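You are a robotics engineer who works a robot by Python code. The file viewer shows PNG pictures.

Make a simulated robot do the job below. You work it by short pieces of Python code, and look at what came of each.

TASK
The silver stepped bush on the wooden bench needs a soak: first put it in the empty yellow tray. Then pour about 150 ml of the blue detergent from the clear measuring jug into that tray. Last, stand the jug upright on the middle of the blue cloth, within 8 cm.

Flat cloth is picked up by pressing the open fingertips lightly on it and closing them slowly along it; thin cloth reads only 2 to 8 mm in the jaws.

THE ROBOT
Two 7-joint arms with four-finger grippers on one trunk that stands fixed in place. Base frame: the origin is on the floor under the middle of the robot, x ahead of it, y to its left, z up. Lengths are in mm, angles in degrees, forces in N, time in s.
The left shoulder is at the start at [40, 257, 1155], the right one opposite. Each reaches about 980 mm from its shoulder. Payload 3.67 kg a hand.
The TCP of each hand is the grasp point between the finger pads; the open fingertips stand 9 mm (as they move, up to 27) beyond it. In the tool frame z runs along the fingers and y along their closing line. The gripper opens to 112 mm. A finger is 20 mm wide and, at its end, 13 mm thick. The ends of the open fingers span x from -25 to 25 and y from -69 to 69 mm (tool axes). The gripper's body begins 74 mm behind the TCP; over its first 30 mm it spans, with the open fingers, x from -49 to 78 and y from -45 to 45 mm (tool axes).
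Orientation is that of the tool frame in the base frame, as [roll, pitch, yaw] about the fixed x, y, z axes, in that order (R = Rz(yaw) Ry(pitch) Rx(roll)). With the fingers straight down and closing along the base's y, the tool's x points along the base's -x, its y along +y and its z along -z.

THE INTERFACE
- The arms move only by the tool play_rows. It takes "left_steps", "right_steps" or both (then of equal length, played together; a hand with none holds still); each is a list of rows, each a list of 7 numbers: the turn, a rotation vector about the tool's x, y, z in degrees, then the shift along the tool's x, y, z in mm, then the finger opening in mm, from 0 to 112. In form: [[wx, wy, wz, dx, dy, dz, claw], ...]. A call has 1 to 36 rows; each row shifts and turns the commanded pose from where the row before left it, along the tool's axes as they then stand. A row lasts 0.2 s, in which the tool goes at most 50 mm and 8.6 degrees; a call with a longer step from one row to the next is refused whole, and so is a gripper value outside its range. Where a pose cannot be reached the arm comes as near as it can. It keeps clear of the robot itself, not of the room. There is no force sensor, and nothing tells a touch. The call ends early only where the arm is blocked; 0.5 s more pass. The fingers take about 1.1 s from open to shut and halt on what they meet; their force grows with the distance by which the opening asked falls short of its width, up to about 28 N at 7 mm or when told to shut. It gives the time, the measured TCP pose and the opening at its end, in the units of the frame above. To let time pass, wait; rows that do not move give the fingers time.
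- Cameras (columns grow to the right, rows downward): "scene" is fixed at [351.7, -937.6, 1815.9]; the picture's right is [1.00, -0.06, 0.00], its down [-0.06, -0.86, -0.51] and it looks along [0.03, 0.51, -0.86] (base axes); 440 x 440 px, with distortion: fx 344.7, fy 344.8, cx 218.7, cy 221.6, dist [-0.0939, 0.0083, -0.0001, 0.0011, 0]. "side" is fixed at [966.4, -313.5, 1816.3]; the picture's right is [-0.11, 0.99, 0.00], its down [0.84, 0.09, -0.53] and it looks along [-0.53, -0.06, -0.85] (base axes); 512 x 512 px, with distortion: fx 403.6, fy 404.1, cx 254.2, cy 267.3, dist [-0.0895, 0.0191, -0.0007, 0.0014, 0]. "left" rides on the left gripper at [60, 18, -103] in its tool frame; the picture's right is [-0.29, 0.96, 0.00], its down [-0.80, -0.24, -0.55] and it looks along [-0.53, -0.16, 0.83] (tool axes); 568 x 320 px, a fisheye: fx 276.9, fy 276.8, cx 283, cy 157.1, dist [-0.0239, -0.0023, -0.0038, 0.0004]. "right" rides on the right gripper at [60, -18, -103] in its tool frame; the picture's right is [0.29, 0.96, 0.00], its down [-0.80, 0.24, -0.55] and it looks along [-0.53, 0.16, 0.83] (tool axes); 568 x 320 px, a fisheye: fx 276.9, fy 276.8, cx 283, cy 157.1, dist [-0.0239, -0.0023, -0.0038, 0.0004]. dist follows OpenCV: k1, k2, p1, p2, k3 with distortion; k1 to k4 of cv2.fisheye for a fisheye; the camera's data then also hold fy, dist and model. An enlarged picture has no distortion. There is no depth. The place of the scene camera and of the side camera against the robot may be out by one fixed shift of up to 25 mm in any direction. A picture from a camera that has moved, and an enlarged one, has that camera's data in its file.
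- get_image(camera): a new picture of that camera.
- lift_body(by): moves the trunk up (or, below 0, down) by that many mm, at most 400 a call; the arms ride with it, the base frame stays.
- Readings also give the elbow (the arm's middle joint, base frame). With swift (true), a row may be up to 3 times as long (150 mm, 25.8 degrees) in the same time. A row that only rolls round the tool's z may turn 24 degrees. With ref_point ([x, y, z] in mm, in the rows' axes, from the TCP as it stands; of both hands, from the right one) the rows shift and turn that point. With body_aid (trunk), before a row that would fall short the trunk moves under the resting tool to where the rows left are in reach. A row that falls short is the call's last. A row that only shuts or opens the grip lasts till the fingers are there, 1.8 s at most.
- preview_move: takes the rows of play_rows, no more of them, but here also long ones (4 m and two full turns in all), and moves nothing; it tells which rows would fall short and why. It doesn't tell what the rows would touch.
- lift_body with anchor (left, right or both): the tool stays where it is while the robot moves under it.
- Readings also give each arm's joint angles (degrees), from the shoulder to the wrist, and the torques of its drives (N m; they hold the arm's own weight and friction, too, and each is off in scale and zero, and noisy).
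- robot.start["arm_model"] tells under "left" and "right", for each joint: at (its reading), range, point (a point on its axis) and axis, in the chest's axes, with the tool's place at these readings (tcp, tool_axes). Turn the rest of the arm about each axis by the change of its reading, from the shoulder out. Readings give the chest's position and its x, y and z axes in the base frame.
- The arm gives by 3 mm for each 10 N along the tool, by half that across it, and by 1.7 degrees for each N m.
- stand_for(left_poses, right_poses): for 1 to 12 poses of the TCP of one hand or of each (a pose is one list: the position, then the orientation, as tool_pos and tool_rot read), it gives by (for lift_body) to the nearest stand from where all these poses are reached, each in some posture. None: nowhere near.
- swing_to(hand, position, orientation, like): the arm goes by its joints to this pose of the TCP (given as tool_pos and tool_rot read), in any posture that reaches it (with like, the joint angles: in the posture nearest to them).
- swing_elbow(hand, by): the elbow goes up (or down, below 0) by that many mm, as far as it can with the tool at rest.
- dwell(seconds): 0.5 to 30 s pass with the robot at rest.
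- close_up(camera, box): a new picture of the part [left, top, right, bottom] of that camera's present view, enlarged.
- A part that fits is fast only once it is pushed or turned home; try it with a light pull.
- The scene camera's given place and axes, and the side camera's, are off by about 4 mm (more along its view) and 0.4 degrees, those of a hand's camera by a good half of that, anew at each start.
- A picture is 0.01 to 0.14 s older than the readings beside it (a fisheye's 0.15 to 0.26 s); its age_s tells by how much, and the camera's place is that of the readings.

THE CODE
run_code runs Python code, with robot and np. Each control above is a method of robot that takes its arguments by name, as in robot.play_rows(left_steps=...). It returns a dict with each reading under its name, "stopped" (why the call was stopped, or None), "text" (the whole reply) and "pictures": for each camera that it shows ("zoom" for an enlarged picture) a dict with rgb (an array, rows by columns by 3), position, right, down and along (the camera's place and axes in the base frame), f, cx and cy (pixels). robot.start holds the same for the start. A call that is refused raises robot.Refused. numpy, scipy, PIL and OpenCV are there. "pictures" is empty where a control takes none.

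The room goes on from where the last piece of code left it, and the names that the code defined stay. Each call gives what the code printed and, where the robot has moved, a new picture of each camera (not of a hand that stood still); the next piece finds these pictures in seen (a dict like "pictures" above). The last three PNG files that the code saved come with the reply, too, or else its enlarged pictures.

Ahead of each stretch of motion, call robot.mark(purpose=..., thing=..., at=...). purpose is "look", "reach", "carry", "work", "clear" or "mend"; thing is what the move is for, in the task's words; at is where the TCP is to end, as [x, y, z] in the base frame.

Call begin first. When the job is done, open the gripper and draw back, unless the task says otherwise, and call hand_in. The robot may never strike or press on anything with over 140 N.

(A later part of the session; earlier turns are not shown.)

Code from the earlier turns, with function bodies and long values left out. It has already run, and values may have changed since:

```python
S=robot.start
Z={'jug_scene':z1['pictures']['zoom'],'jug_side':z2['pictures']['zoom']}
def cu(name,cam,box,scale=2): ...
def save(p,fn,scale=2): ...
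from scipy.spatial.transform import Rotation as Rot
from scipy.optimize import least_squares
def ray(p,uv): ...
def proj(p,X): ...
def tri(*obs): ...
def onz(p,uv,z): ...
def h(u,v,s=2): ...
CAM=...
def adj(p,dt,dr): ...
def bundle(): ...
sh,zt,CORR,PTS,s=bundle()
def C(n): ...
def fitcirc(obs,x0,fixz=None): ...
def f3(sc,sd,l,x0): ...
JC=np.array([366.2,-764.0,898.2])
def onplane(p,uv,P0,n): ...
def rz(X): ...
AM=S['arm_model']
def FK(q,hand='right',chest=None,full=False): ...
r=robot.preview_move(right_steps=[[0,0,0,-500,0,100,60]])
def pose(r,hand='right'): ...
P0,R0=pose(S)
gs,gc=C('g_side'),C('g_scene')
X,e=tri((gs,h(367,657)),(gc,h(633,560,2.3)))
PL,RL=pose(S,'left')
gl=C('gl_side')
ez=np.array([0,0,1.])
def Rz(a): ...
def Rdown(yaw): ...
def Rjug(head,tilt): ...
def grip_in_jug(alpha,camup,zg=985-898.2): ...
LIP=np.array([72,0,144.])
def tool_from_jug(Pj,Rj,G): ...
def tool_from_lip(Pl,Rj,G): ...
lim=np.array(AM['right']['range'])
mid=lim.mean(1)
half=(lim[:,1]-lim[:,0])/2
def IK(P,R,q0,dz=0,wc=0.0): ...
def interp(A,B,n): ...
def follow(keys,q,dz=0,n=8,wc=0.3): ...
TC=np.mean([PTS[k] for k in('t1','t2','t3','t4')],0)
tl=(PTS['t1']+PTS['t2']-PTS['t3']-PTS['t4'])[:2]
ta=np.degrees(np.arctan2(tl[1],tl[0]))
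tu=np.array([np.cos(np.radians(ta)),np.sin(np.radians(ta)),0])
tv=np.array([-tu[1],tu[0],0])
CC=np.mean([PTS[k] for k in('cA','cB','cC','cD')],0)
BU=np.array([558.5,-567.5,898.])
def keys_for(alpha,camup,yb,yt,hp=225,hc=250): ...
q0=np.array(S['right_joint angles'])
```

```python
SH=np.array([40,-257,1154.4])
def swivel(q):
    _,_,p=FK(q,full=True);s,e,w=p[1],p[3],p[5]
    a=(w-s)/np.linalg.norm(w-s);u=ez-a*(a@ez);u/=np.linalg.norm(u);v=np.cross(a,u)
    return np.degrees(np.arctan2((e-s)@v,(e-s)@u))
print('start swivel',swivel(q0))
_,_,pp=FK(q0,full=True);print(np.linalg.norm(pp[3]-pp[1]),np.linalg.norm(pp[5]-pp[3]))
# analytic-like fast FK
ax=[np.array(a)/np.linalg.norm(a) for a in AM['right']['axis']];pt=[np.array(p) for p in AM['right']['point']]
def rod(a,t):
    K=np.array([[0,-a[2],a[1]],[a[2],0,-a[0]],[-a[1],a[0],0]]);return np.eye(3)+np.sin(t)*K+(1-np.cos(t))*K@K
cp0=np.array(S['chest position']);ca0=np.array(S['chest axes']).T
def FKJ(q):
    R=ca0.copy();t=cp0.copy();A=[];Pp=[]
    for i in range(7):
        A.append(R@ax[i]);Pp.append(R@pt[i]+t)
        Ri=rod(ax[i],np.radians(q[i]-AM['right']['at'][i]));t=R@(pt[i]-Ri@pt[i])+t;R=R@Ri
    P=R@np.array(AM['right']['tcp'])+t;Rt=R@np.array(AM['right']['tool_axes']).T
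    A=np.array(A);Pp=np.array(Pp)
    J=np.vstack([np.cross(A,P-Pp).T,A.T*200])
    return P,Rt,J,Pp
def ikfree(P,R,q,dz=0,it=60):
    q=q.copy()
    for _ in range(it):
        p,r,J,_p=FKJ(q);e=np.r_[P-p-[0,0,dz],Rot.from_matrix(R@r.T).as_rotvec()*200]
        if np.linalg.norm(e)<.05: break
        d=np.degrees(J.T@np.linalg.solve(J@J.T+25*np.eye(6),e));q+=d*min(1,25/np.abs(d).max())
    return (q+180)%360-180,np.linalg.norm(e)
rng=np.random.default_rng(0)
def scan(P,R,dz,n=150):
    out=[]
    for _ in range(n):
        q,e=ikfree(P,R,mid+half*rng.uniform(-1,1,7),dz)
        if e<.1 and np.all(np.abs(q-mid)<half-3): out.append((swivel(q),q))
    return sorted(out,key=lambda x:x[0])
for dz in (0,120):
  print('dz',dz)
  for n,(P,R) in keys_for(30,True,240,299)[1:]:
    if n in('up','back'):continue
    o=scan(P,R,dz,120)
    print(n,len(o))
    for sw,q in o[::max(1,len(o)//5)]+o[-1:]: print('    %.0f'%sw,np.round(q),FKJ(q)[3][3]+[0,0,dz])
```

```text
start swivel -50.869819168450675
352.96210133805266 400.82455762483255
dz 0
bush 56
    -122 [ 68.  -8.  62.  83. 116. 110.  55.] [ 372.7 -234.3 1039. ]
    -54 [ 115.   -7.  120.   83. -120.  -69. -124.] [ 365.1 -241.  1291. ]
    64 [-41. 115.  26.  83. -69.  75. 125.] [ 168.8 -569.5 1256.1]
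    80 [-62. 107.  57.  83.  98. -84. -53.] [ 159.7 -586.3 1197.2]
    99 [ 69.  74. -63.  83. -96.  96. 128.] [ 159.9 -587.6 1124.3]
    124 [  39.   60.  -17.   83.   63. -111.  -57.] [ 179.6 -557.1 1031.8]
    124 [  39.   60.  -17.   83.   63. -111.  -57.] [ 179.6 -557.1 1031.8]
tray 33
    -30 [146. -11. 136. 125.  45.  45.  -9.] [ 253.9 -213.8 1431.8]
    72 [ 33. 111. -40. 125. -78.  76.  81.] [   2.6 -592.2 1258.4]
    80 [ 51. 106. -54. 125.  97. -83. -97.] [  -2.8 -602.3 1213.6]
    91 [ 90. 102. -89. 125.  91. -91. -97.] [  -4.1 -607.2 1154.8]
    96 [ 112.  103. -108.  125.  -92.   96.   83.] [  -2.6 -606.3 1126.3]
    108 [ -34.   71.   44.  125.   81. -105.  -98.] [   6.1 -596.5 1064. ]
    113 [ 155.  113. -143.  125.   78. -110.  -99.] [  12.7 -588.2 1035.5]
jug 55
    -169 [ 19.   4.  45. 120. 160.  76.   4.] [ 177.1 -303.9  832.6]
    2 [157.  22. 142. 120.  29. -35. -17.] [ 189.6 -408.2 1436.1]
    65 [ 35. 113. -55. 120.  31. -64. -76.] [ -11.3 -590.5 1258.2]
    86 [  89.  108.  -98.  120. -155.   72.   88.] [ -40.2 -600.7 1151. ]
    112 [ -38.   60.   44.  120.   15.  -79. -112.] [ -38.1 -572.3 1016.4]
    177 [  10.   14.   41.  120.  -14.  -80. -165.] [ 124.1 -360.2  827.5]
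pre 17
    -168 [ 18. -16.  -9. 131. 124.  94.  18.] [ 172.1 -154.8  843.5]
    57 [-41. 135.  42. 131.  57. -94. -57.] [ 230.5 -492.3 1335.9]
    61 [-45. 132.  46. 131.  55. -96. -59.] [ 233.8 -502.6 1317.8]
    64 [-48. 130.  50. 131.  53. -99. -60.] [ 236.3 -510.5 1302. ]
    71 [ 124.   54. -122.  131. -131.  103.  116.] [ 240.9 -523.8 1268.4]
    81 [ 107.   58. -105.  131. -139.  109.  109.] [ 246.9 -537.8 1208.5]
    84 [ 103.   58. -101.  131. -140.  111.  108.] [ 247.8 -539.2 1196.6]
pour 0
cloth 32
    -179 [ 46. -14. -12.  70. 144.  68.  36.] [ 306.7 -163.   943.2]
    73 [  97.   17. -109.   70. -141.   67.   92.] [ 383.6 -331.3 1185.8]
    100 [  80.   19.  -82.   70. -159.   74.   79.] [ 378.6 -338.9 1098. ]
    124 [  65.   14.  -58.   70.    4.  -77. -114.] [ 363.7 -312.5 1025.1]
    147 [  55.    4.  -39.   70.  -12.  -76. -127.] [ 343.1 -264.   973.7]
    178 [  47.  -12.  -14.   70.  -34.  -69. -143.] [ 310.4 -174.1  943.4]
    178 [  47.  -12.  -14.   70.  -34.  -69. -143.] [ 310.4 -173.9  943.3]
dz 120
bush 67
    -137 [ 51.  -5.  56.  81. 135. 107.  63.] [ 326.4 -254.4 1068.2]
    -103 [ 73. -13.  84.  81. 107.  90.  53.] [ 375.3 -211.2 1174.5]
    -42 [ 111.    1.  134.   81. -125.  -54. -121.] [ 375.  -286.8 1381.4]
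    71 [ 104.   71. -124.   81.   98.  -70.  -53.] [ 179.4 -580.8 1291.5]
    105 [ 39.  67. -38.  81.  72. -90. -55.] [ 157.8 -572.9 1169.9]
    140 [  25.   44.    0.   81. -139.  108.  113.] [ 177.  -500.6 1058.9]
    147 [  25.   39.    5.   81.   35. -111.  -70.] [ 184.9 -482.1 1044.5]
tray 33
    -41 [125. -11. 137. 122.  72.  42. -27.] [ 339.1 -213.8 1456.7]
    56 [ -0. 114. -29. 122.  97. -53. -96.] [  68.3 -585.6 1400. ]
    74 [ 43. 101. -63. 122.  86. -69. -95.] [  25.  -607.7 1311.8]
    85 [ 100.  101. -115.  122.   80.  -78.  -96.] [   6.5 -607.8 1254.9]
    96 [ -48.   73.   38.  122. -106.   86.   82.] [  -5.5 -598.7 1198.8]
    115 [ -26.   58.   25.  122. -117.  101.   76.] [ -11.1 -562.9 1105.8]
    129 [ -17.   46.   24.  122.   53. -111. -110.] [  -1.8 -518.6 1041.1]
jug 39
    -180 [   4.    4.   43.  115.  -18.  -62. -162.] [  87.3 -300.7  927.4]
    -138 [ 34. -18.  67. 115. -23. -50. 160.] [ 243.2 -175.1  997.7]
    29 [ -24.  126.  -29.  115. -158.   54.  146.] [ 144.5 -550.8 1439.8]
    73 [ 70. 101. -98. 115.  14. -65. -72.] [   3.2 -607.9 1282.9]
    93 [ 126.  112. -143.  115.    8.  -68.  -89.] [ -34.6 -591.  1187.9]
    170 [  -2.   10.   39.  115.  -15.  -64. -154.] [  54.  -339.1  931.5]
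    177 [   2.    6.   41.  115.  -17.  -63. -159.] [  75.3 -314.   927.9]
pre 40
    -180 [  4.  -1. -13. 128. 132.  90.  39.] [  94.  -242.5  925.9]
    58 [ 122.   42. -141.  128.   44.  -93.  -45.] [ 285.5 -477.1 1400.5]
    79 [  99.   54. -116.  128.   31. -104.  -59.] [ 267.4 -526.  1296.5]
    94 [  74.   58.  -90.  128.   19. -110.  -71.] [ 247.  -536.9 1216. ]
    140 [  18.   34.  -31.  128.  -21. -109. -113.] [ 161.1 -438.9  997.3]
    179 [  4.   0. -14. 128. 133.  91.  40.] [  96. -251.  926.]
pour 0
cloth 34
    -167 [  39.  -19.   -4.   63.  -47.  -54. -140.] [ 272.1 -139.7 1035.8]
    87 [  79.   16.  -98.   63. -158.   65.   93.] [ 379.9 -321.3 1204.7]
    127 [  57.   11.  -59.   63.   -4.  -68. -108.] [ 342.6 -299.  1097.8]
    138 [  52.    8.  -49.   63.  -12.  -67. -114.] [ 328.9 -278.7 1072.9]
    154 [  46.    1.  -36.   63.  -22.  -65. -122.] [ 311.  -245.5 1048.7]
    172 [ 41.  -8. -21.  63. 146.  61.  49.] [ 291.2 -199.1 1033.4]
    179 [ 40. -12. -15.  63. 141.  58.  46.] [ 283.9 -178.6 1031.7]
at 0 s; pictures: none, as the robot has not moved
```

```python
at=np.array(AM['right']['at']);RT0=np.array(AM['right']['tool_axes']).T;tcp0=np.array(AM['right']['tcp'])
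Sp,Ep,Wp=pt[1],pt[3],pt[5]
def ang(a,u,v):
    u=u-a*(a@u);v=v-a*(a@v);return np.arctan2(a@np.cross(u,v),u@v)
def solve_cs(a,v,w,d): # w . Rot(a,t) v = d
    A=w@(v-a*(a@v));B=w@np.cross(a,v);Cc=d-(w@a)*(a@v);n=np.hypot(A,B)
    if abs(Cc)>n: return []
    b=np.arctan2(B,A);c=np.arccos(Cc/n);return [b+c,b-c]
def dec(R,a1,a2,a3):
    out=[]
    for t2 in solve_cs(a2,a3,a1,a1@R@a3):
        R2=rod(a2,t2);t1=ang(a1,R2@a3,R@a3);R3=(rod(a1,t1)@R2).T@R;out.append([t1,t2,ang(a3,a2,R3@a2)])
    return out
def wrap(q): return (q+180)%360-180
def IKA(P,R,sw,dz=0):
    Pc=ca0.T@(P-[0,0,dz]-cp0);Rc=ca0.T@R;Rall=Rc@RT0.T
    W=Pc+Rall@(Wp-tcp0);L=np.linalg.norm(W-Sp);u=Wp-Ep;v=Sp-Ep
    t4=[t for t in solve_cs(ax[3],u,v,(u@u+v@v-L*L)/2) if -5<wrap(np.degrees(t)+at[3])<160]
    if not t4: return []
    t4=max(t4,key=lambda t:wrap(np.degrees(t)+at[3]));R4=rod(ax[3],t4);W0=Ep+R4@u-Sp;E0=Ep-Sp
    def fr(a,e):
        a=a/np.linalg.norm(a);e=e-a*(a@e);e/=np.linalg.norm(e);return np.stack([a,e,np.cross(a,e)],1)
    F=fr(W-Sp,ez);e=np.cos(np.radians(sw))*F[:,1]+np.sin(np.radians(sw))*F[:,2]
    Rs=fr(W-Sp,e)@fr(W0,E0).T;Rw=(Rs@R4).T@Rall
    return [wrap(np.degrees(np.r_[a,t4,b])+at) for a in dec(Rs,*ax[:3]) for b in dec(Rw,*ax[4:])]
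def margin(q): return np.min(half-np.abs(q-mid))
print(np.array(IKA(*FK(q0),swivel(q0))))
def best(P,R,dz,sws):
    o=[(margin(q),sw,q) for sw in sws for q in IKA(P,R,sw,dz)]
    return max(o,key=lambda x:x[0]) if o else (-99,0,None)
lip=TC+10*tu;lip[2]=1015
for name,sws in [('up/in',range(-90,1,15)),('out',range(30,121,15)),('down',range(135,196,15))]:
  for dz in (0,120,230):
    for alpha in (10,20,30,45):
        G=grip_in_jug(alpha,True)
        print(name,dz,alpha,[int(min(best(*tool_from_lip(lip+[0,0,l],Rjug(hp,t),G),dz,sws)[0] for t,l in((30,50),(60,0)))) for hp in range(135,316,15)])
```

```text
[[ -47.1 -176.1 -116.5  127.4   40.    83.2   49.1]
 [ -47.1 -176.1 -116.5  127.4 -140.   -83.2 -130.9]
 [ 132.9   -3.9   63.5  127.4   40.    83.2   49.1]
 [ 132.9   -3.9   63.5  127.4 -140.   -83.2 -130.9]]
up/in 0 10 [0, -6, -12, -18, -21, -23, -23, -28, -99, -99, -99, -99, -7]
up/in 0 20 [-2, -9, -14, -18, -22, -26, -29, -27, -99, -99, -99, -14, -4]
up/in 0 30 [-6, -11, -15, -18, -21, -24, -25, -32, -52, -99, -15, -10, -2]
up/in 0 45 [-9, -13, -16, -18, -19, -19, -20, -21, -36, -23, -9, -5, 1]
up/in 120 10 [2, -4, -12, -18, -23, -24, -25, -29, -26, -26, -14, -10, -1]
up/in 120 20 [-1, -8, -14, -19, -22, -26, -29, -25, -31, -20, -15, -10, -1]
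up/in 120 30 [-4, -10, -15, -19, -21, -23, -26, -28, -27, -14, -14, -9, 0]
up/in 120 45 [-8, -12, -15, -17, -18, -19, -20, -20, -18, -10, -9, -5, 0]
up/in 230 10 [6, -2, -9, -16, -21, -26, -27, -25, -27, -20, 0, 2, 10]
up/in 230 20 [1, -5, -12, -18, -22, -25, -25, -27, -24, -18, -3, 0, 8]
up/in 230 30 [-2, -8, -13, -18, -20, -23, -25, -24, -21, -14, -4, 0, 6]
up/in 230 45 [-6, -10, -13, -15, -16, -18, -19, -18, -14, -8, -3, 0, 6]
out 0 10 [-11, -8, -8, -2, 1, 1, 0, -10, -99, -99, -99, -99, -7]
out 0 20 [-5, -6, 0, 0, 5, 5, -3, -11, -99, -99, -99, -14, -4]
out 0 30 [-5, 1, 2, 7, 11, 2, -5, -10, -12, -99, -15, -10, -2]
out 0 45 [7, 8, 14, 13, 6, 0, -3, -5, -5, -8, -7, -3, 2]
out 120 10 [-6, -8, -5, -1, 0, 1, 3, -5, -11, -14, -14, -10, -1]
out 120 20 [-5, -3, 0, 2, 3, 8, 0, -7, -11, -15, -15, -10, -1]
out 120 30 [-1, 4, 5, 6, 8, 4, -3, -8, -10, -14, -14, -9, 0]
out 120 45 [9, 9, 12, 13, 6, 0, -3, -5, -7, -10, -9, -5, 0]
out 230 10 [-10, -6, -2, 0, -1, 5, 13, 5, 0, 0, 0, 2, 10]
out 230 20 [-3, 0, -1, 0, 6, 10, 8, 2, 0, -3, -3, 0, 8]
out 230 30 [-2, -1, 2, 6, 12, 12, 5, 1, -1, -4, -4, 0, 6]
out 230 45 [5, 7, 9, 19, 13, 7, 3, 2, 0, -3, -3, 0, 6]
down 0 10 [3, 13, 12, 19, 18, 10, 0, -10, -99, -99, -99, -99, -7]
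down 0 20 [4, 12, 11, 16, 15, 5, -3, -11, -99, -99, -99, -14, -4]
down 0 30 [4, 11, 12, 12, 11, 2, -5, -10, -12, -99, -15, -10, -2]
down 0 45 [3, 8, 12, 11, 6, 0, -3, -5, -5, -8, -7, -3, 2]
down 120 10 [2, 12, 12, 21, 20, 14, 3, -5, -11, -14, -14, -10, -1]
down 120 20 [5, 12, 12, 20, 18, 8, 0, -7, -11, -15, -15, -10, -1]
down 120 30 [7, 15, 12, 18, 12, 4, -3, -8, -10, -14, -14, -9, 0]
down 120 45 [8, 14, 13, 13, 6, 0, -3, -5, -7, -10, -9, -5, 0]
down 230 10 [2, 12, 13, 21, 22, 22, 13, 5, 0, 0, 0, 2, 10]
down 230 20 [6, 12, 16, 21, 23, 16, 8, 2, 0, -3, -3, 0, 8]
down 230 30 [10, 15, 17, 22, 19, 12, 5, 1, -1, -4, -4, 0, 6]
down 230 45 [14, 15, 18, 19, 13, 7, 3, 2, 0, -3, -3, 0, 6]
at 0 s; pictures: none, as the robot has not moved
```

```python
dz=220;alpha=28
G=grip_in_jug(alpha,True)
BT=TC-48*tu-12*tv;lip=TC+30*tu-12*tv;lip[2]=1028
K=[('above',(BU+[0,0,230],Rdown(270))),('bush',(BU+[0,0,42.5],Rdown(285))),('tray',(np.r_[BT[:2],944],Rdown(310))),('jug',tool_from_jug(JC,Rjug(209.3,0),G)),
 ('pre',tool_from_lip(lip+[0,0,90],Rjug(200,0),G)),('p45',tool_from_lip(lip+[0,0,15],Rjug(200,45),G)),('p60',tool_from_lip(lip,Rjug(200,60),G)),('cloth',tool_from_jug(CC,Rjug(265,0),G))]
for n,(P,R) in K:
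    print(n,P)
    for sw in (60,80,100,120,140,160):
        o=[q for q in IKA(P,R,sw,dz) if q[5]<0 and -23<q[1]<147 and abs(q[2])<110]
        o=sorted(o,key=lambda q:-margin(q))
        if o: print('   ',sw,np.round(o[0]),'m %.0f'%margin(o[0]),FKJ(o[0])[3][3]+[0,0,dz])
```

```text
above [ 558.5 -567.5 1128. ]
    60 [-44. 117.  23.  83. 113. -70. -86.] m 22 [ 178.  -565.8 1475.3]
    80 [-70. 106.  62.  83.  96. -82. -83.] m -4 [ 161.7 -587.1 1402.3]
    100 [ 59.  73. -55.  83.  81. -94. -83.] m 21 [ 159.  -585.5 1324.5]
    120 [  37.   62.  -20.   83.   64. -106.  -87.] m 9 [ 170.  -561.2 1251.4]
    140 [  32.   48.   -2.   83.   46. -116.  -94.] m -1 [ 193.6 -517.  1191.8]
    160 [  34.   34.   12.   83.   24. -124. -106.] m -9 [ 226.8 -458.4 1152.8]
bush [ 558.5 -567.5  940.5]
    60 [ -84.  116.   50.   74.  104.  -57. -101.] m -18 [ 216.6 -562.6 1371.1]
    80 [ 66.  68. -87.  74.  87. -68. -99.] m 47 [ 186.2 -571.7 1310.1]
    100 [  37.   63.  -46.   74.   71.  -79. -102.] m 36 [ 166.6 -560.1 1245.2]
    120 [  25.   52.  -19.   74.   55.  -89. -107.] m 26 [ 160.2 -528.9 1184.3]
    140 [  21.   40.   -1.   74.   38.  -98. -114.] m 17 [ 167.9 -482.1 1134.5]
    160 [  23.   27.   13.   74.   19. -103. -124.] m 12 [ 188.7 -425.1 1102.1]
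tray [ 391.7 -488.2  944. ]
    60 [ -30.  102.   -8.  113.   85.  -51. -103.] m 31 [ 102.3 -601.6 1418.5]
    80 [ -38.   84.   11.  113.   74.  -67. -106.] m 28 [  47.6 -607.4 1332.9]
    100 [ -26.   67.    9.  113.   63.  -81. -112.] m 31 [   9.7 -582.6 1241.7]
    120 [ -20.   50.   13.  113.   51.  -94. -120.] m 21 [  -6.8 -530.2 1156. ]
    140 [ -14.   33.   18.  113.   37. -105. -132.] m 10 [   0.1 -456.6 1086. ]
    160 [  -7.   17.   25.  113.   19. -113. -146.] m 2 [  29.6 -370.5 1040.4]
jug [ 447.3 -714.4  986.9]
    60 [-20.  93. -24. 105.   5. -64. -53.] m 39 [  69.  -608.7 1367.5]
    80 [-42.  76.   9. 105.  -2. -65. -70.] m 24 [   9.7 -599.  1292.6]
    100 [-34.  59.  12. 105.  -8. -63. -86.] m 32 [ -29.7 -563.  1212.8]
    120 [ -27.   43.   18.  105.  -13.  -61. -103.] m 39 [ -44.5 -504.9 1137.8]
    140 [ -19.   28.   25.  105.  -18.  -57. -119.] m 39 [ -33.  -431.9 1076.6]
    160 [ -11.   13.   33.  105.  -21.  -52. -137.] m 35 [   3.6 -352.6 1036.6]
pre [ 594.6 -365.6 1062.7]
    60 [ -80.  144.   48.  100.   49. -100.  -39.] m -14 [ 338.5 -442.8 1404.9]
    80 [  82.   44. -108.  100.   33. -109.  -50.] m 6 [ 310.2 -478.7 1325.4]
    100 [  59.   45.  -81.  100.   13. -115.  -64.] m 0 [ 275.  -483.9 1240.8]
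    120 [  39.   39.  -55.  100.   -8. -116.  -80.] m -1 [ 237.2 -457.8 1161.4]
    140 [  25.   28.  -36.  100.  -27. -111.  -95.] m 4 [ 201.2 -403.5 1096.8]
    160 [  17.   13.  -21.  100.  -45. -103. -107.] m 12 [ 171.6 -327.6 1054.6]
p45 [ 585.4 -369.  1122. ]
    60 [-71. 135.  41. 117.  28. -98.   3.] m -5 [ 297.  -490.3 1438.5]
    80 [ -94.  124.   68.  117.   13. -104.  -13.] m -28 [ 262.1 -530.1 1348.4]
    100 [  54.   57.  -76.  117.   -3. -105.  -29.] m 10 [ 220.8 -534.5 1252.5]
    120 [  28.   48.  -46.  117.  -19. -102.  -45.] m 13 [ 177.9 -503.3 1162.5]
    140 [ 14.  34. -28. 117. -33. -95. -60.] m 20 [ 138.6 -440.  1089.2]
    160 [  6.  17. -16. 117. -45. -85. -72.] m 27 [ 107.7 -352.3 1041.4]
p60 [ 561.1 -377.8 1145. ]
    60 [ -67.  131.   36.  124.   19. -101.   17.] m -1 [ 276.2 -509.4 1445.7]
    80 [ -92.  119.   65.  124.    4. -105.    0.] m -26 [ 235.3 -550.2 1353.3]
    100 [  48.   62.  -73.  124.  -11. -104.  -17.] m 11 [ 188.6 -554.  1255. ]
    120 [ 20.  52. -41. 124. -25. -98. -33.] m 17 [ 141.3 -520.6 1162.7]
    140 [  6.  36. -24. 124. -38. -90. -47.] m 20 [  99.4 -453.8 1087.5]
    160 [ -1.  19. -13. 124. -47. -78. -59.] m 20 [  67.9 -361.7 1038.5]
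cloth [ 813.  -111.8  991. ]
    80 [  74.   20. -107.   67.   10.  -49.  -78.] m 40 [ 365.6 -349.1 1274. ]
    100 [ 62.  22. -86.  67.   2. -50. -92.] m 45 [ 340.2 -356.1 1217.5]
    120 [  50.   19.  -66.   67.   -7.  -49. -106.] m 42 [ 310.7 -342.1 1164.5]
    140 [  40.   12.  -47.   67.  -15.  -48. -119.] m 35 [ 280.4 -308.9 1121.3]
    160 [  33.    3.  -30.   67.  -23.  -44. -133.] m 26 [ 253.2 -260.4 1093.2]
at 0 s; pictures: none, as the robot has not moved
```

```python
def pick(P,R,sw,dz):
    o=[q for q in IKA(P,R,sw,dz) if q[5]<0 and -23<q[1]<147 and abs(q[2])<110]
    return sorted(o,key=lambda q:-margin(q))[0] if o else None
for yaw,sw,zz in [(285,100,1130),(285,115,1090)]:
    Pa=np.r_[BU[:2],zz];q1=pick(Pa,Rdown(yaw),sw,dz);print(np.round(q1))
    A=FK(q0)[0]+[0,0,dz]
    for t in np.linspace(0,1,11):
        q=q0+(q1-q0)*t;p,r,_,pp=FKJ(q);p=p+[0,0,dz];d=(Pa-A)/np.linalg.norm(Pa-A)
        print('  %.1f'%t,p,'dev %.0f'%np.linalg.norm((p-A)-d*((p-A)@d)),r[:,2],'elb',pp[3]+[0,0,dz])
alpha=20
def grip_in_jug(alpha,zg=975-898.2,dep=6):
    z=np.array([0,np.cos(np.radians(alpha)),-np.sin(np.radians(alpha))]);y=np.array([1.,0,0])
    return np.array([-95,0,zg])-dep*z,np.stack([np.cross(y,z),y,z],1)
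G=grip_in_jug(alpha)
for hp in (200,209,218):
  for t,l in((0,90),(25,50),(45,15),(60,0)):
    P,R=tool_from_lip(lip+[0,0,l],Rjug(hp,t),G)
    print(hp,t,P,[(sw,int(q[3]),int(q[5])) for sw in (80,100,120,140,160) for q in [pick(P,R,sw,dz)] if q is not None])
```

```text
[ 59.  73. -55.  83.  81. -94. -98.]
  0.0 [  43.5 -577.8 1380.3] dev 0 [ 0. -0. -1.] elb [ 287.6 -261.3 1625.9]
  0.1 [ -63.8 -643.2 1457.2] dev 67 [-0.4 -0.3 -0.9] elb [ 311.7 -305.  1594.5]
  0.2 [-148.2 -652.9 1600.4] dev 134 [-0.7 -0.5 -0.5] elb [ 327.8 -346.9 1557.9]
  0.3 [-157.3 -602.7 1781.9] dev 274 [-0.9 -0.4  0.1] elb [ 335.2 -386.5 1518.1]
  0.4 [ -58.1 -510.6 1946.5] dev 471 [-0.8 -0.2  0.6] elb [ 333.6 -423.7 1477.3]
  0.5 [ 141.2 -411.6 2030.3] dev 650 [-0.3  0.1  1. ] elb [ 322.9 -458.3 1437.6]
  0.6 [ 387.8 -343.3 1989.1] dev 736 [0.3 0.4 0.9] elb [ 303.5 -490.2 1401. ]
  0.7 [ 603.2 -331.  1821.3] dev 685 [0.8 0.4 0.4] elb [ 276.2 -519.2 1369.7]
  0.8 [ 716.5 -378.3 1572.4] dev 504 [ 0.9  0.3 -0.2] elb [ 241.8 -545.1 1345.5]
  0.9 [ 695.4 -467.1 1317.7] dev 249 [ 0.6  0.1 -0.8] elb [ 202.1 -567.4 1330.3]
  1.0 [ 558.5 -567.4 1130. ] dev 0 [-0.  0. -1.] elb [ 159.  -585.6 1325.4]
[  35.   63.  -24.   83.   66. -100. -101.]
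  0.0 [  43.5 -577.8 1380.3] dev 0 [ 0. -0. -1.] elb [ 287.6 -261.3 1625.9]
  0.1 [ -48.  -647.9 1449.1] dev 70 [-0.4 -0.3 -0.9] elb [ 322.1 -300.1 1582.2]
  0.2 [-108.3 -678.2 1583.4] dev 141 [-0.7 -0.5 -0.5] elb [ 345.4 -337.6 1531.9]
  0.3 [ -93.1 -663.2 1753. ] dev 270 [-0.9 -0.5  0.1] elb [ 356.4 -373.7 1478.3]
  0.4 [  20.1 -611.5 1903.3] dev 445 [-0.7 -0.3  0.7] elb [ 355.  -408.  1424.7]
  0.5 [ 216.9 -543.6 1974.1] dev 604 [-0.2 -0.1  1. ] elb [ 341.6 -440.3 1374.3]
  0.6 [ 445.5 -484.  1925.3] dev 678 [0.4 0.1 0.9] elb [ 317.6 -470.3 1329.8]
  0.7 [ 635.2 -453.7 1757.5] dev 630 [0.9 0.2 0.4] elb [ 284.9 -498.  1293.9]
  0.8 [ 725.7 -462.1 1515. ] dev 465 [ 1.   0.2 -0.2] elb [ 246.1 -523.1 1268.4]
  0.9 [ 692.9 -505.  1269.5] dev 231 [ 0.6  0.1 -0.8] elb [ 204.1 -545.5 1254.5]
  1.0 [ 558.5 -567.4 1090. ] dev 0 [-0.  0. -1.] elb [ 162.1 -565.  1252.7]
200 0 [ 593.8 -363.7 1052.9] [(80, 96, -113), (100, 96, -117), (120, 96, -115), (140, 96, -109), (160, 96, -99)]
200 25 [ 605.  -359.6 1089.5] [(80, 103, -111), (100, 103, -113), (120, 103, -110), (140, 103, -103), (160, 103, -93)]
200 45 [ 591.2 -364.6 1115. ] [(80, 110, -111), (100, 110, -111), (120, 110, -107), (140, 110, -99), (160, 110, -87)]
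200 60 [ 568.4 -372.9 1140.1] [(80, 117, -112), (100, 117, -111), (120, 117, -105), (140, 117, -96), (160, 117, -83)]
209 0 [ 582.2 -340.2 1052.9] [(80, 104, -111), (100, 104, -114), (120, 104, -112), (140, 104, -105), (160, 104, -94)]
209 25 [ 592.6 -334.4 1089.5] [(80, 110, -108), (100, 110, -109), (120, 110, -106), (140, 110, -98), (160, 110, -88)]
209 45 [ 579.7 -341.6 1115. ] [(80, 117, -107), (100, 117, -106), (120, 117, -101), (140, 117, -93), (160, 117, -81)]
209 60 [ 558.5 -353.3 1140.1] [(80, 123, -108), (100, 123, -105), (120, 123, -98), (140, 123, -88), (160, 123, -76)]
218 0 [ 567.  -318.8 1052.9] [(80, 111, -109), (100, 111, -110), (120, 111, -107), (140, 111, -99), (160, 111, -89)]
218 25 [ 576.3 -311.5 1089.5] [(80, 117, -105), (100, 117, -105), (120, 117, -101), (140, 117, -93), (160, 117, -82)]
218 45 [ 564.7 -320.6 1115. ] [(80, 123, -102), (100, 123, -101), (120, 123, -95), (140, 123, -86), (160, 123, -74)]
218 60 [ 545.6 -335.5 1140.1] [(80, 129, -102), (100, 129, -98), (120, 129, -90), (140, 129, -80), (160, 129, -68)]
at 0 s; pictures: none, as the robot has not moved
```

```python
def swingdev(qa,qb,dz,show=False):
    A=FKJ(qa)[0];B=FKJ(qb)[0];L=np.linalg.norm(B-A);d=(B-A)/L;dev=0;low=0;ln=0;prev=A
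    for t in np.linspace(0,1,13):
        p,r,_,pp=FKJ(qa+(qb-qa)*t);s_=np.clip((p-A)@d,0,L);e=np.linalg.norm(p-A-d*s_);dev=max(dev,e);low=max(low,min(A[2],B[2])-p[2]);ln+=np.linalg.norm(p-prev);prev=p
        if show: print('  %.2f'%t,p+[0,0,dz],'dev %.0f'%e,np.round(r[:,2],2),'elb',pp[3]+[0,0,dz],'wr',pp[5]+[0,0,dz])
    return dev,low,ln
def allq(P,R,sws,dz,m=5): return [(sw,q) for sw in sws for q in IKA(P,R,sw,dz) if margin(q)>m]
Pg,Rg=tool_from_jug(JC,Rjug(209.3,0),G)
dz=220
ends=[(bk,up,sw,q) for bk,up in((90,0),(90,50),(120,100)) for sw,q in allq(Pg-bk*Rg[:,2]+[0,0,up],Rg,range(70,181,15),dz) if q[5]<0]
# X: bush in the present family, then one swing
res=[]
for zz,d0 in ((1164,220),(1050,220),(1100,220)):
  for yaw in (210,255,300):
    for sw,qa in allq(np.r_[BT[:2],zz],Rdown(yaw),range(-70,1,10),dz,2):
        if qa[5]<0 or qa[2]<0: continue
        for bk,up,sw2,qb in ends:
            res.append((swingdev(qa,qb,dz),zz,yaw,sw,bk,up,sw2,qa,qb))
res.sort(key=lambda x:x[0][0])
print('X');[print(np.round(r[0]),r[1:7],np.round(r[7]),np.round(r[8])) for r in res[:6]]
res2=[]
for zz in (1050,1100,1150):
  for yaw in (255,300,340):
    for sw,qa in allq(np.r_[BT[:2],zz],Rdown(yaw),range(50,131,15),dz,2):
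        if qa[5]<0: continue
        for bk,up,sw2,qb in ends:
            res2.append((swingdev(qa,qb,dz),zz,yaw,sw,bk,up,sw2,qa,qb))
res2.sort(key=lambda x:x[0][0])
print('Z');[print(np.round(r[0]),r[1:7],np.round(r[7]),np.round(r[8])) for r in res2[:6]]
res3=[]
for yaw in (180,240,300):
    for sw,qb in allq(np.r_[BU[:2],1100],Rdown(yaw),range(40,131,15),dz,2):
        res3.append((swingdev(q0,qb,dz),yaw,sw,qb))
res3.sort(key=lambda x:x[0][0])
print('first');[print(np.round(r[0]),r[1:3],np.round(r[3])) for r in res3[:8]];
```

```text
X
[ 375.    6. 1118.] (1050, 300, -50, 120, 100, 175) [119. -17. 132. 120.  77.  50. -28.] [ -15.   -4.   33.  134.  -30.  -57. -148.]
[ 375.    6. 1119.] (1050, 255, -50, 120, 100, 175) [119. -17. 132. 120.  77.  50.  17.] [ -15.   -4.   33.  134.  -30.  -57. -148.]
[ 375.    6. 1119.] (1050, 210, -50, 120, 100, 175) [119. -17. 132. 120.  77.  50.  62.] [ -15.   -4.   33.  134.  -30.  -57. -148.]
[ 378.   12. 1090.] (1100, 300, -50, 120, 100, 175) [124. -19. 129. 122.  71.  54. -25.] [ -15.   -4.   33.  134.  -30.  -57. -148.]
[ 378.   12. 1090.] (1100, 255, -50, 120, 100, 175) [124. -19. 129. 122.  71.  54.  20.] [ -15.   -4.   33.  134.  -30.  -57. -148.]
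[ 378.   12. 1090.] (1100, 210, -50, 120, 100, 175) [124. -19. 129. 122.  71.  54.  65.] [ -15.   -4.   33.  134.  -30.  -57. -148.]
Z
[124.   0. 362.] (1150, 255, 50, 90, 50, 70) [  5. 126. -25. 122. -65.  58. 120.] [  74.   98. -115.  125.   -5.  -82.  -57.]
[124.   0. 362.] (1150, 300, 50, 90, 50, 70) [  5. 126. -25. 122. -65.  58.  75.] [  74.   98. -115.  125.   -5.  -82.  -57.]
[124.   0. 362.] (1150, 340, 50, 90, 50, 70) [  5. 126. -25. 122. -65.  58.  35.] [  74.   98. -115.  125.   -5.  -82.  -57.]
[126.   0. 357.] (1100, 255, 50, 90, 50, 70) [ -1. 122. -25. 122. -71.  53. 123.] [  74.   98. -115.  125.   -5.  -82.  -57.]
[126.   0. 357.] (1100, 300, 50, 90, 50, 70) [ -1. 122. -25. 122. -71.  53.  78.] [  74.   98. -115.  125.   -5.  -82.  -57.]
[126.   0. 357.] (1100, 340, 50, 90, 50, 70) [ -1. 122. -25. 122. -71.  53.  38.] [  74.   98. -115.  125.   -5.  -82.  -57.]
first
[ 403.    0. 1399.] (300, 70) [-59. 110.  42.  83. -77.  74.  67.]
[ 403.    0. 1399.] (240, 70) [-59. 110.  42.  83. -77.  74. 127.]
[ 450.    0. 1521.] (300, 55) [-46. 119.  20.  83. -64.  65.  63.]
[ 450.    0. 1521.] (240, 55) [-46. 119.  20.  83. -64.  65. 123.]
[ 482.    0. 1612.] (300, 40) [-42. 129.   5.  83. -50.  57.  57.]
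[ 482.    0. 1612.] (240, 40) [-42. 129.   5.  83. -50.  57. 117.]
[ 506.    0. 1563.] (300, 130) [  31.   54.   -9.   83. -126.  109.   59.]
[ 506.    0. 1563.] (240, 130) [  31.   54.   -9.   83. -126.  109.  119.]
at 0 s; pictures: none, as the robot has not moved
```

```python
def rows_between(A,poses,claws):
    rows=[];P,R=A
    for (P2,R2),c in zip(poses,claws):
        rv=np.degrees(Rot.from_matrix(R.T@R2).as_rotvec());d=R.T@(P2-P)
        rows.append([*map(float,rv),*map(float,d),float(c)]);P,R=P2,R2
    return rows
def gj(alpha,camup=True,zg=975-898.2,dep=6):
    z=np.array([0,np.cos(np.radians(alpha)),-np.sin(np.radians(alpha))]);y=np.array([1.,0,0])*(1 if camup else -1)
    return np.array([-95,0,zg])-dep*z,np.stack([np.cross(y,z),y,z],1)
def job(alpha,camup,hp,hc,yb,yt):
    G=gj(alpha,camup);Pg,Rg=tool_from_jug(JC,Rjug(209.3,0),G)
    return [('above',(BU+[0,0,150],Rdown(yb))),('bush',(BU+[0,0,42.5],Rdown(yb))),('lift',(BU+[-30,15,100],Rdown(yb))),('tray',(np.r_[BT[:2],944],Rdown(yt))),('up',(np.r_[BT[:2],1030],Rdown(yt))),
     ('pregrasp',(Pg-70*Rg[:,2],Rg)),('jug',(Pg,Rg)),('jlift',(Pg+[0,0,70],Rg)),
     ('pre',tool_from_lip(lip+[0,0,60],Rjug(hp,20),G)),('p45',tool_from_lip(lip+[0,0,15],Rjug(hp,45),G)),('p60',tool_from_lip(lip,Rjug(hp,60),G)),('back',tool_from_lip(lip+[0,0,60],Rjug(hp,20),G)),
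     ('overcloth',tool_from_jug(CC+[0,0,50],Rjug(hc,0),G)),('cloth',tool_from_jug(CC,Rjug(hc,0),G))]
def prev(K,dz=0,start=None):
    A=start or (P0,R0)
    rows=rows_between(A,[(P-[0,0,dz],R) for n,(P,R) in K],[40]*len(K))
    try: return robot.preview_move(right_steps=rows)['text']
    except robot.Refused as e: return 'REF '+str(e)
for dz in (0,220):
    for camup,yb,yt in((True,240,300),(False,150,120)):
        print(dz,camup,prev(job(30,camup,200,250,yb,yt),dz),'\n')
```

```text
0 True right hand would fall short: row 9, 10, 11, 12, 13, 14 (row 9: the arm would meet the robot's body; short by 250.0 mm and 14.0 degrees; another posture of the arm reaches the last pose; with body_aid the robot looks for a place from which the rows are in reach) 

0 False right hand would fall short: row 4, 5, 6, 9, 10, 11, 12, 13, 14 (row 4: the arm would meet the robot's body; short by 70.0 mm and 14.0 degrees; another posture of the arm reaches the last pose; with body_aid the robot looks for a place from which the rows are in reach) 

220 True right hand would fall short: row 6, 7, 8, 9, 10, 11, 12, 13, 14 (row 6: joint 2, 5 at its end (1 is at the shoulder); short by 31.0 mm and 13.0 degrees; another posture of the arm reaches the last pose; with body_aid the robot looks for a place from which the rows are in reach) 

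220 False right hand would fall short: row 6, 7, 8, 9, 10, 11, 12, 13, 14 (row 6: joint 2, 5 at its end (1 is at the shoulder); short by 32.0 mm and 13.0 degrees; another posture of the arm reaches the last pose; with body_aid the robot looks for a place from which the rows are in reach)
at 0 s; pictures: scene, side
```

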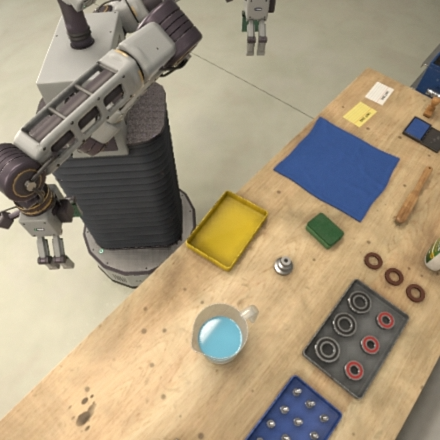

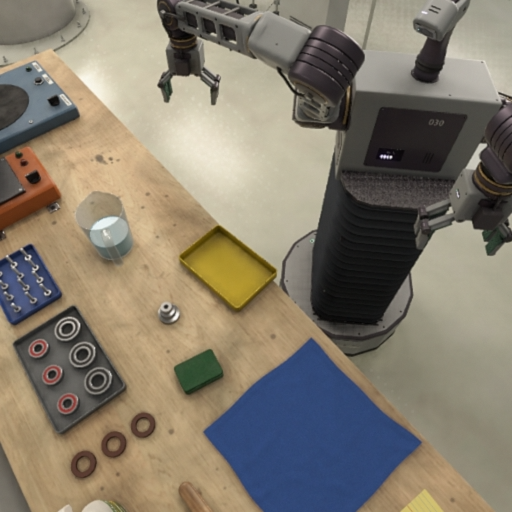

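```python
from scipy.optimize import minimize
import time
axA=np.array(ax);ptA=np.array(pt)
Ks=np.array([[[0,-a[2],a[1]],[a[2],0,-a[0]],[-a[1],a[0],0]] for a in ax]);K2=Ks@Ks
def FKV(Q):
    Q=np.atleast_2d(Q);n=len(Q);R=np.tile(ca0,(n,1,1));t=np.tile(cp0,(n,1));pts=[]
    for i in range(7):
        pts.append(R@ptA[i]+t);a=np.radians(Q[:,i]-at[i])[:,None,None]
        Ri=np.eye(3)+np.sin(a)*Ks[i]+(1-np.cos(a))*K2[i];t=np.einsum('nij,nj->ni',R,ptA[i]-Ri@ptA[i])+t;R=R@Ri
    return R@tcp0+t,R@RT0,pts[3],pts[5]
def pathcost(qs,show=False):
    Q=np.vstack([qs[0]]+[a+(b-a)*np.linspace(0,1,11)[1:,None] for a,b in zip(qs[:-1],qs[1:])])
    P,R,E,W=FKV(Q);A,B=P[0],P[-1];L=np.linalg.norm(B-A);d=(B-A)/L
    dev=np.linalg.norm(P-A-np.clip((P-A)@d,0,L)[:,None]*d,axis=1);low=min(A[2],B[2])-P[:,2]
    ln=np.linalg.norm(np.diff(P,axis=0),axis=1).sum();jt=sum(np.linalg.norm((b-a)[:6]) for a,b in zip(qs[:-1],qs[1:]))
    body=np.maximum(0,W[:,1]+400).sum()+np.maximum(0,E[:,1]+200).sum()
    if show:
        for i in range(0,len(Q),2): print(np.round(Q[i]),P[i]+[0,0,dz],np.round(R[i][:,2],1),'E',np.round(E[i]+[0,0,dz]),'dev %.0f'%dev[i])
    return ln*0.3+jt+5*np.maximum(0,dev-170).sum()+5*np.maximum(0,low-30).sum()+body,dev.max(),ln,jt
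dz=220
qT=pick(np.r_[BU[:2],1200],Rdown(280),105,dz);print(qT)
t0=time.time()
for nv in (1,2):
    out=[]
    for k in range(10):
        x0=np.concatenate([np.clip(q0+(qT-q0)*(j+1)/(nv+1)+rng.normal(0,45,7),lim[:,0]+5,lim[:,1]-5) for j in range(nv)])
        s_=minimize(lambda x:pathcost([q0,*x.reshape(nv,7),qT])[0],x0,method='L-BFGS-B',bounds=[(a+4,b-4) for a,b in lim]*nv,options=dict(maxiter=60))
        out.append((s_.fun,s_.x))
    out.sort(key=lambda x:x[0]);print(nv,[round(o[0]) for o in out],time.time()-t0)
    print(pathcost([q0,*out[0][1].reshape(nv,7),qT],True))
```

```text
[  65.5   72.5  -52.7   83.    81.  -102.8  -92.9]
1 [810, 811, 811, 815, 818, 843, 849, 1229, 1230, 1230] 8.724649667739868
[133.  -4.  64. 127.  40.  83.  49.] [  43.5 -577.8 1380.3] [ 0. -0. -1.] E [ 288. -261. 1626.] dev 0
[ 95.   5.  64. 123.  37.  81.  47.] [   8.5 -601.8 1395.3] [-0.7  0.1 -0.7] E [ 385. -314. 1420.] dev 45
[ 57.  13.  64. 118.  35.  79.  45.] [   6.1 -621.9 1450.3] [-1.   0.1 -0.1] E [ 330. -366. 1205.] dev 91
[ 19.  22.  63. 113.  32.  78.  42.] [  66.1 -637.6 1503.3] [-0.8  0.2  0.6] E [ 158. -415. 1082.] dev 139
[-18.  31.  63. 109.  30.  76.  40.] [ 174.8 -648.6 1497.3] [-0.2  0.3  0.9] E [ -38. -460. 1097.] dev 170
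[-56.  39.  63. 104.  28.  74.  38.] [ 274.1 -654.6 1398.1] [0.5 0.4 0.8] E [-164. -501. 1222.] dev 123
[-32.  46.  40. 100.  38.  39.  12.] [ 472.9 -694.7 1329.5] [ 0.7 -0.1  0.7] E [ -61. -524. 1166.] dev 156
[ -8.  52.  17.  95.  49.   3. -14.] [ 651.2 -629.3 1258. ] [ 1.  -0.1  0.2] E [  43. -541. 1165.] dev 126
[ 17.  59.  -6.  91.  60. -32. -41.] [ 726.3 -539.5 1199.8] [ 0.9  0.1 -0.3] E [ 124. -557. 1208.] dev 170
[ 41.  66. -29.  87.  70. -67. -67.] [ 684.1 -520.  1170. ] [ 0.6  0.1 -0.8] E [ 166. -571. 1273.] dev 137
[  66.   72.  -53.   83.   81. -103.  -93.] [ 558.6 -567.4 1200. ] [-0. -0. -1.] E [ 167. -584. 1338.] dev 0
(np.float64(810.1127655691976), np.float64(170.0807568042639), np.float64(1201.3658232839857), np.float64(449.2992345626824))
2 [678, 678, 680, 684, 701, 707, 725, 762, 771, 830] 28.76207208633423
[133.  -4.  64. 127.  40.  83.  49.] [  43.5 -577.8 1380.3] [ 0. -0. -1.] E [ 288. -261. 1626.] dev 0
[105.  -6.  63. 130.  45.  69.  44.] [  31.9 -617.  1389.8] [-0.5 -0.2 -0.8] E [ 376. -249. 1481.] dev 42
[ 77.  -8.  63. 132.  50.  56.  39.] [  42.  -651.  1417.7] [-0.8 -0.4 -0.4] E [ 387. -237. 1312.] dev 82
[ 50. -10.  62. 134.  55.  42.  34.] [  85.7 -675.8 1437.9] [-0.8 -0.6  0.2] E [ 317. -224. 1158.] dev 120
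[ 22. -12.  62. 136.  60.  28.  29.] [ 150.8 -688.2 1421.5] [-0.4 -0.7  0.6] E [ 183. -212. 1055.] dev 134
[ -6. -14.  62. 138.  65.  15.  23.] [ 205.5 -686.1 1355.2] [ 0.1 -0.8  0.6] E [  18. -200. 1027.] dev 115
[ -8.   3.  58. 130.  68.  -3.   4.] [ 337.3 -695.3 1379.5] [ 0.5 -0.6  0.6] E [  10. -303. 1026.] dev 156
[ -9.  20.  53. 122.  71. -21. -15.] [ 450.4 -673.9 1377.5] [ 0.9 -0.3  0.4] E [   6. -401. 1054.] dev 168
[-11.  37.  49. 114.  75. -39. -35.] [ 526.4 -645.2 1348.1] [ 1.  -0.1  0.1] E [  10. -487. 1108.] dev 150
[-13.  54.  45. 106.  78. -57. -54.] [ 556.7 -630.8 1307.9] [ 0.9  0.1 -0.4] E [  21. -554. 1184.] dev 119
[-14.  71.  41.  98.  81. -75. -74.] [ 545.5 -639.1 1283.6] [ 0.7  0.1 -0.7] E [  40. -595. 1274.] dev 103
[  2.  71.  22.  95.  81. -81. -77.] [ 563.  -604.8 1245.3] [ 0.6  0.1 -0.8] E [  73. -593. 1272.] dev 58
[ 18.  71.   3.  92.  81. -86. -81.] [ 573.6 -575.6 1218.7] [ 0.4  0.2 -0.9] E [ 104. -591. 1279.] dev 25
[ 34.  72. -15.  89.  81. -92. -85.] [ 576.3 -557.7 1202.7] [ 0.3  0.2 -0.9] E [ 132. -588. 1293.] dev 20
[ 50.  72. -34.  86.  81. -97. -89.] [ 571.2 -554.7 1196.5] [ 0.1  0.1 -1. ] E [ 153. -586. 1314.] dev 18
[  66.   72.  -53.   83.   81. -103.  -93.] [ 558.6 -567.4 1200. ] [-0. -0. -1.] E [ 167. -584. 1338.] dev 0
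(np.float64(677.9269073572373), np.float64(167.5883742925897), np.float64(868.6884782915483), np.float64(417.3203638697728))
at 0 s; pictures: none, as the robot has not moved
```

```python
Pa=np.r_[BU[:2],1220];qT=pick(Pa,Rdown(280),102,220);print(qT)
robot.mark(purpose='reach',thing='silver stepped bush',at=[558.5,-567.5,940.5])
r=robot.lift_body(by=220);print(r['text'])
try:
    r=robot.swing_to(hand='right',position=Pa.tolist(),orientation=[180,0,-80],like=qT.tolist());print(r['text'])
except robot.Refused as e: print('refused',e)
```

```text
[  76.8   73.6  -64.3   82.5   84.5 -102.4  -92.6]
t: 3.2
left_tool_pos: [507.7, -8.5, 1456.2]
left_tool_rot: [180.0, -0.2, -180.0]
left_gripper_width: 111.9
left_joint angles: [110.1, 16.2, -72.4, 81.2, -72.8, 114.9, -108.1]
left_joint torques: [25.4, 2.67, 10.51, -2.08, 0.33, -0.29, -0.01]
left_elbow: [362.4, 326.5, 1499.0]
right_tool_pos: [47.7, -581.0, 1377.4]
right_tool_rot: [179.9, -0.3, 180.0]
right_gripper_width: 111.8
right_joint angles: [133.1, -4.0, 63.7, 127.3, 39.7, 83.1, 49.4]
right_joint torques: [8.73, -6.94, -6.07, -10.98, 0.03, -0.08, 0.09]
right_elbow: [287.8, -261.2, 1623.6]
trunk travel left (down, up): [-495.0, 19.0]
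chest position: [5.9, -1.9, 1371.8]
chest axes: [[1.0, 0.0, -0.004], [0.0, 1.0, 0.0015], [0.004, -0.0015, 1.0]]
refused it found no way there; nothing moved
at 3 s; pictures: scene, right, left, side
```

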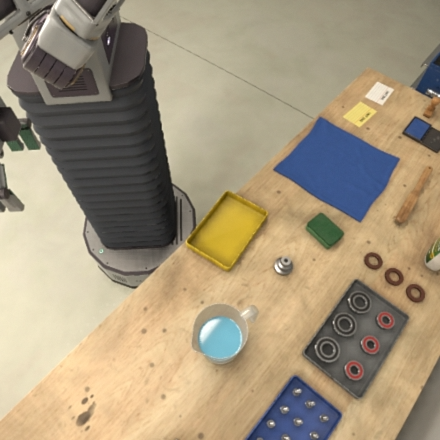

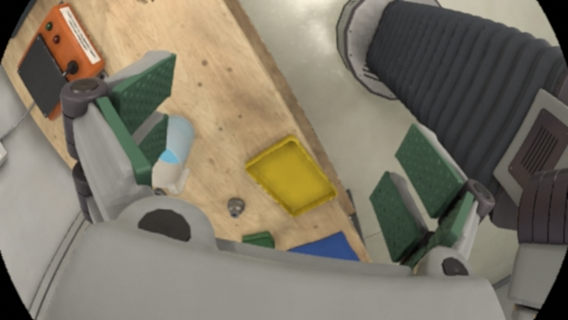

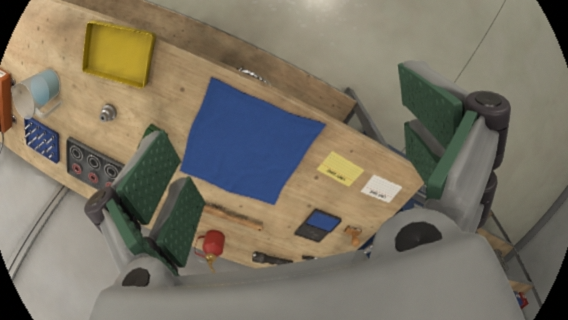

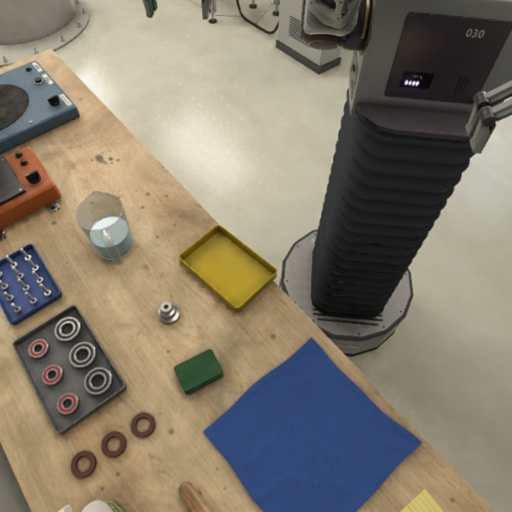

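```python
R1=robot.get_image(camera='right');print(R1['text'])
cu('r1','right',[215,185,260,230]);cu('r2','right',[140,105,230,200]);cu('r3','right',[240,130,340,220]);cu('l3','left',[0,55,130,140])
qs=np.array(r['right_joint angles']);Pn,Rn=pose(r)
cp0=np.array(r['chest position']);ca0=np.array(r['chest axes']).T;dz=0   # the model now sits at the raised chest
print(FKV(qs)[0],Pn)
def leg(qa,qb,show=False):
    Q=qa+(qb-qa)*np.linspace(0,1,21)[:,None];P,R,E,W=FKV(Q);A,B=P[0],P[-1];L=np.linalg.norm(B-A);d=(B-A)/L
    dev=np.linalg.norm(P-A-np.clip((P-A)@d,0,L)[:,None]*d,axis=1);low=min(A[2],B[2])-P[:,2]
    ln=np.linalg.norm(np.diff(P,axis=0),axis=1).sum()
    if show:
        for i in range(0,21,2): print(np.round(Q[i]),P[i],np.round(R[i][:,2],1),'E',np.round(E[i]),'W',np.round(W[i]),'dev %.0f'%dev[i])
    return dev.max(),low.max(),ln,P,R,E,W
qB=pick(BU+[0,0,150],Rdown(285),110,0);print(qB)
def cost(qv):
    dev,low,ln,P,R,E,W=leg(qs,qv)
    rest=np.linalg.norm(P[-1]-(BU+[0,0,150]))
    return 0.3*(ln+rest)+np.linalg.norm((qv-qs)[:6])+np.linalg.norm((qB-qv)[:6])+0.1*abs(qv[6]-qB[6])+8*max(0,dev-175)+8*max(0,low-30)+10*max(0,qv[5]+30)+np.maximum(0,W[:,1]+400).sum()+np.maximum(0,E[:,1]+250).sum()+3*max(0,1150-P[-1][2])
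out=[]
for k in range(25):
    x0=np.clip(np.array([-10,30,50,118,72,-35,-25])+rng.normal(0,30,7),lim[:,0]+12,lim[:,1]-12)
    s_=minimize(cost,x0,method='L-BFGS-B',bounds=[(a+10,b-10) for a,b in lim],options=dict(maxiter=100));out.append((s_.fun,s_.x))
out.sort(key=lambda x:x[0])
for o in out[:10]: print(round(o[0]),np.round(o[1]),np.round(leg(qs,o[1])[:3]))
leg(qs,out[0][1],True);
save(Z['r1'],'a.png');save(Z['r2'],'b.png');save(Z['l3'],'c.png')
```

```text
taken
[[  45.3 -578.1 1378.6]] [  47.7 -581.  1377.4]
[  34.4   64.6  -29.4   81.6   68.3  -94.2 -100.7]
559 [ 102.   -6.  113.  134.   66.  -30. -101.] [ 41.   0. 252.]
560 [  95.   -6.  111.  134.   64.  -30. -101.] [ 42.   0. 251.]
561 [ 103.   -6.  114.  134.   53.  -30. -101.] [ 58.   0. 283.]
561 [  99.   -6.  107.  134.   63.  -30. -101.] [ 50.   0. 253.]
562 [113.  -6. 115. 134.  62. -30. -87.] [ 53.   0. 271.]
563 [104.  -6. 112. 134.  66. -30. -66.] [ 42.   0. 251.]
564 [105.  -6. 114. 134.  48. -30. -83.] [ 65.   0. 297.]
569 [111.  -6. 115. 134.  68. -30. -15.] [ 44.   0. 259.]
569 [  59.   -6.  101.  129.   68.  -30. -101.] [ 58.   0. 285.]
570 [ 70.  -6. 106. 132.  72. -30. -55.] [ 33.   0. 241.]
[133.  -4.  64. 127.  40.  83.  49.] [  45.3 -578.1 1378.6] [ 0.  0. -1.] E [ 289. -261. 1624.] W [  45. -578. 1600.] dev 0
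[130.  -4.  69. 128.  42.  72.  34.] [  43.8 -613.8 1357.6] [-0.1 -0.1 -1. ] E [ 304. -261. 1608.] W [  75. -588. 1575.] dev 14
[127.  -4.  74. 129.  45.  60.  19.] [  43.8 -647.7 1340.4] [-0.3 -0.2 -0.9] E [ 318. -261. 1592.] W [ 103. -596. 1548.] dev 25
[124.  -5.  78. 129.  48.  49.   4.] [  45.6 -679.  1326.7] [-0.4 -0.4 -0.9] E [ 331. -260. 1574.] W [ 127. -601. 1517.] dev 34
[121.  -5.  83. 130.  50.  38. -11.] [  49.6 -706.8 1315.9] [-0.4 -0.5 -0.8] E [ 343. -260. 1556.] W [ 149. -603. 1484.] dev 39
[118.  -5.  88. 131.  53.  27. -26.] [  55.7 -730.3 1307.4] [-0.5 -0.6 -0.6] E [ 354. -259. 1537.] W [ 166. -602. 1450.] dev 41
[114.  -5.  93. 131.  55.  15. -41.] [  63.8 -748.9 1300.6] [-0.5 -0.7 -0.5] E [ 364. -257. 1517.] W [ 180. -599. 1414.] dev 40
[111.  -5.  98. 132.  58.   4. -56.] [  73.9 -762.  1295. ] [-0.5 -0.8 -0.4] E [ 372. -256. 1497.] W [ 190. -593. 1378.] dev 35
[108.  -6. 103. 133.  61.  -7. -71.] [  85.5 -769.3 1290. ] [-0.5 -0.8 -0.2] E [ 379. -254. 1476.] W [ 196. -584. 1341.] dev 27
[105.  -6. 108. 133.  63. -19. -86.] [  98.3 -770.5 1285.4] [-0.4 -0.9 -0.1] E [ 385. -252. 1455.] W [ 198. -574. 1305.] dev 15
[ 102.   -6.  113.  134.   66.  -30. -101.] [ 112.1 -765.5 1280.5] [-0.4 -0.9  0. ] E [ 389. -250. 1433.] W [ 196. -561. 1270.] dev 0
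at 3 s; pictures: a.png, b.png, c.png
```

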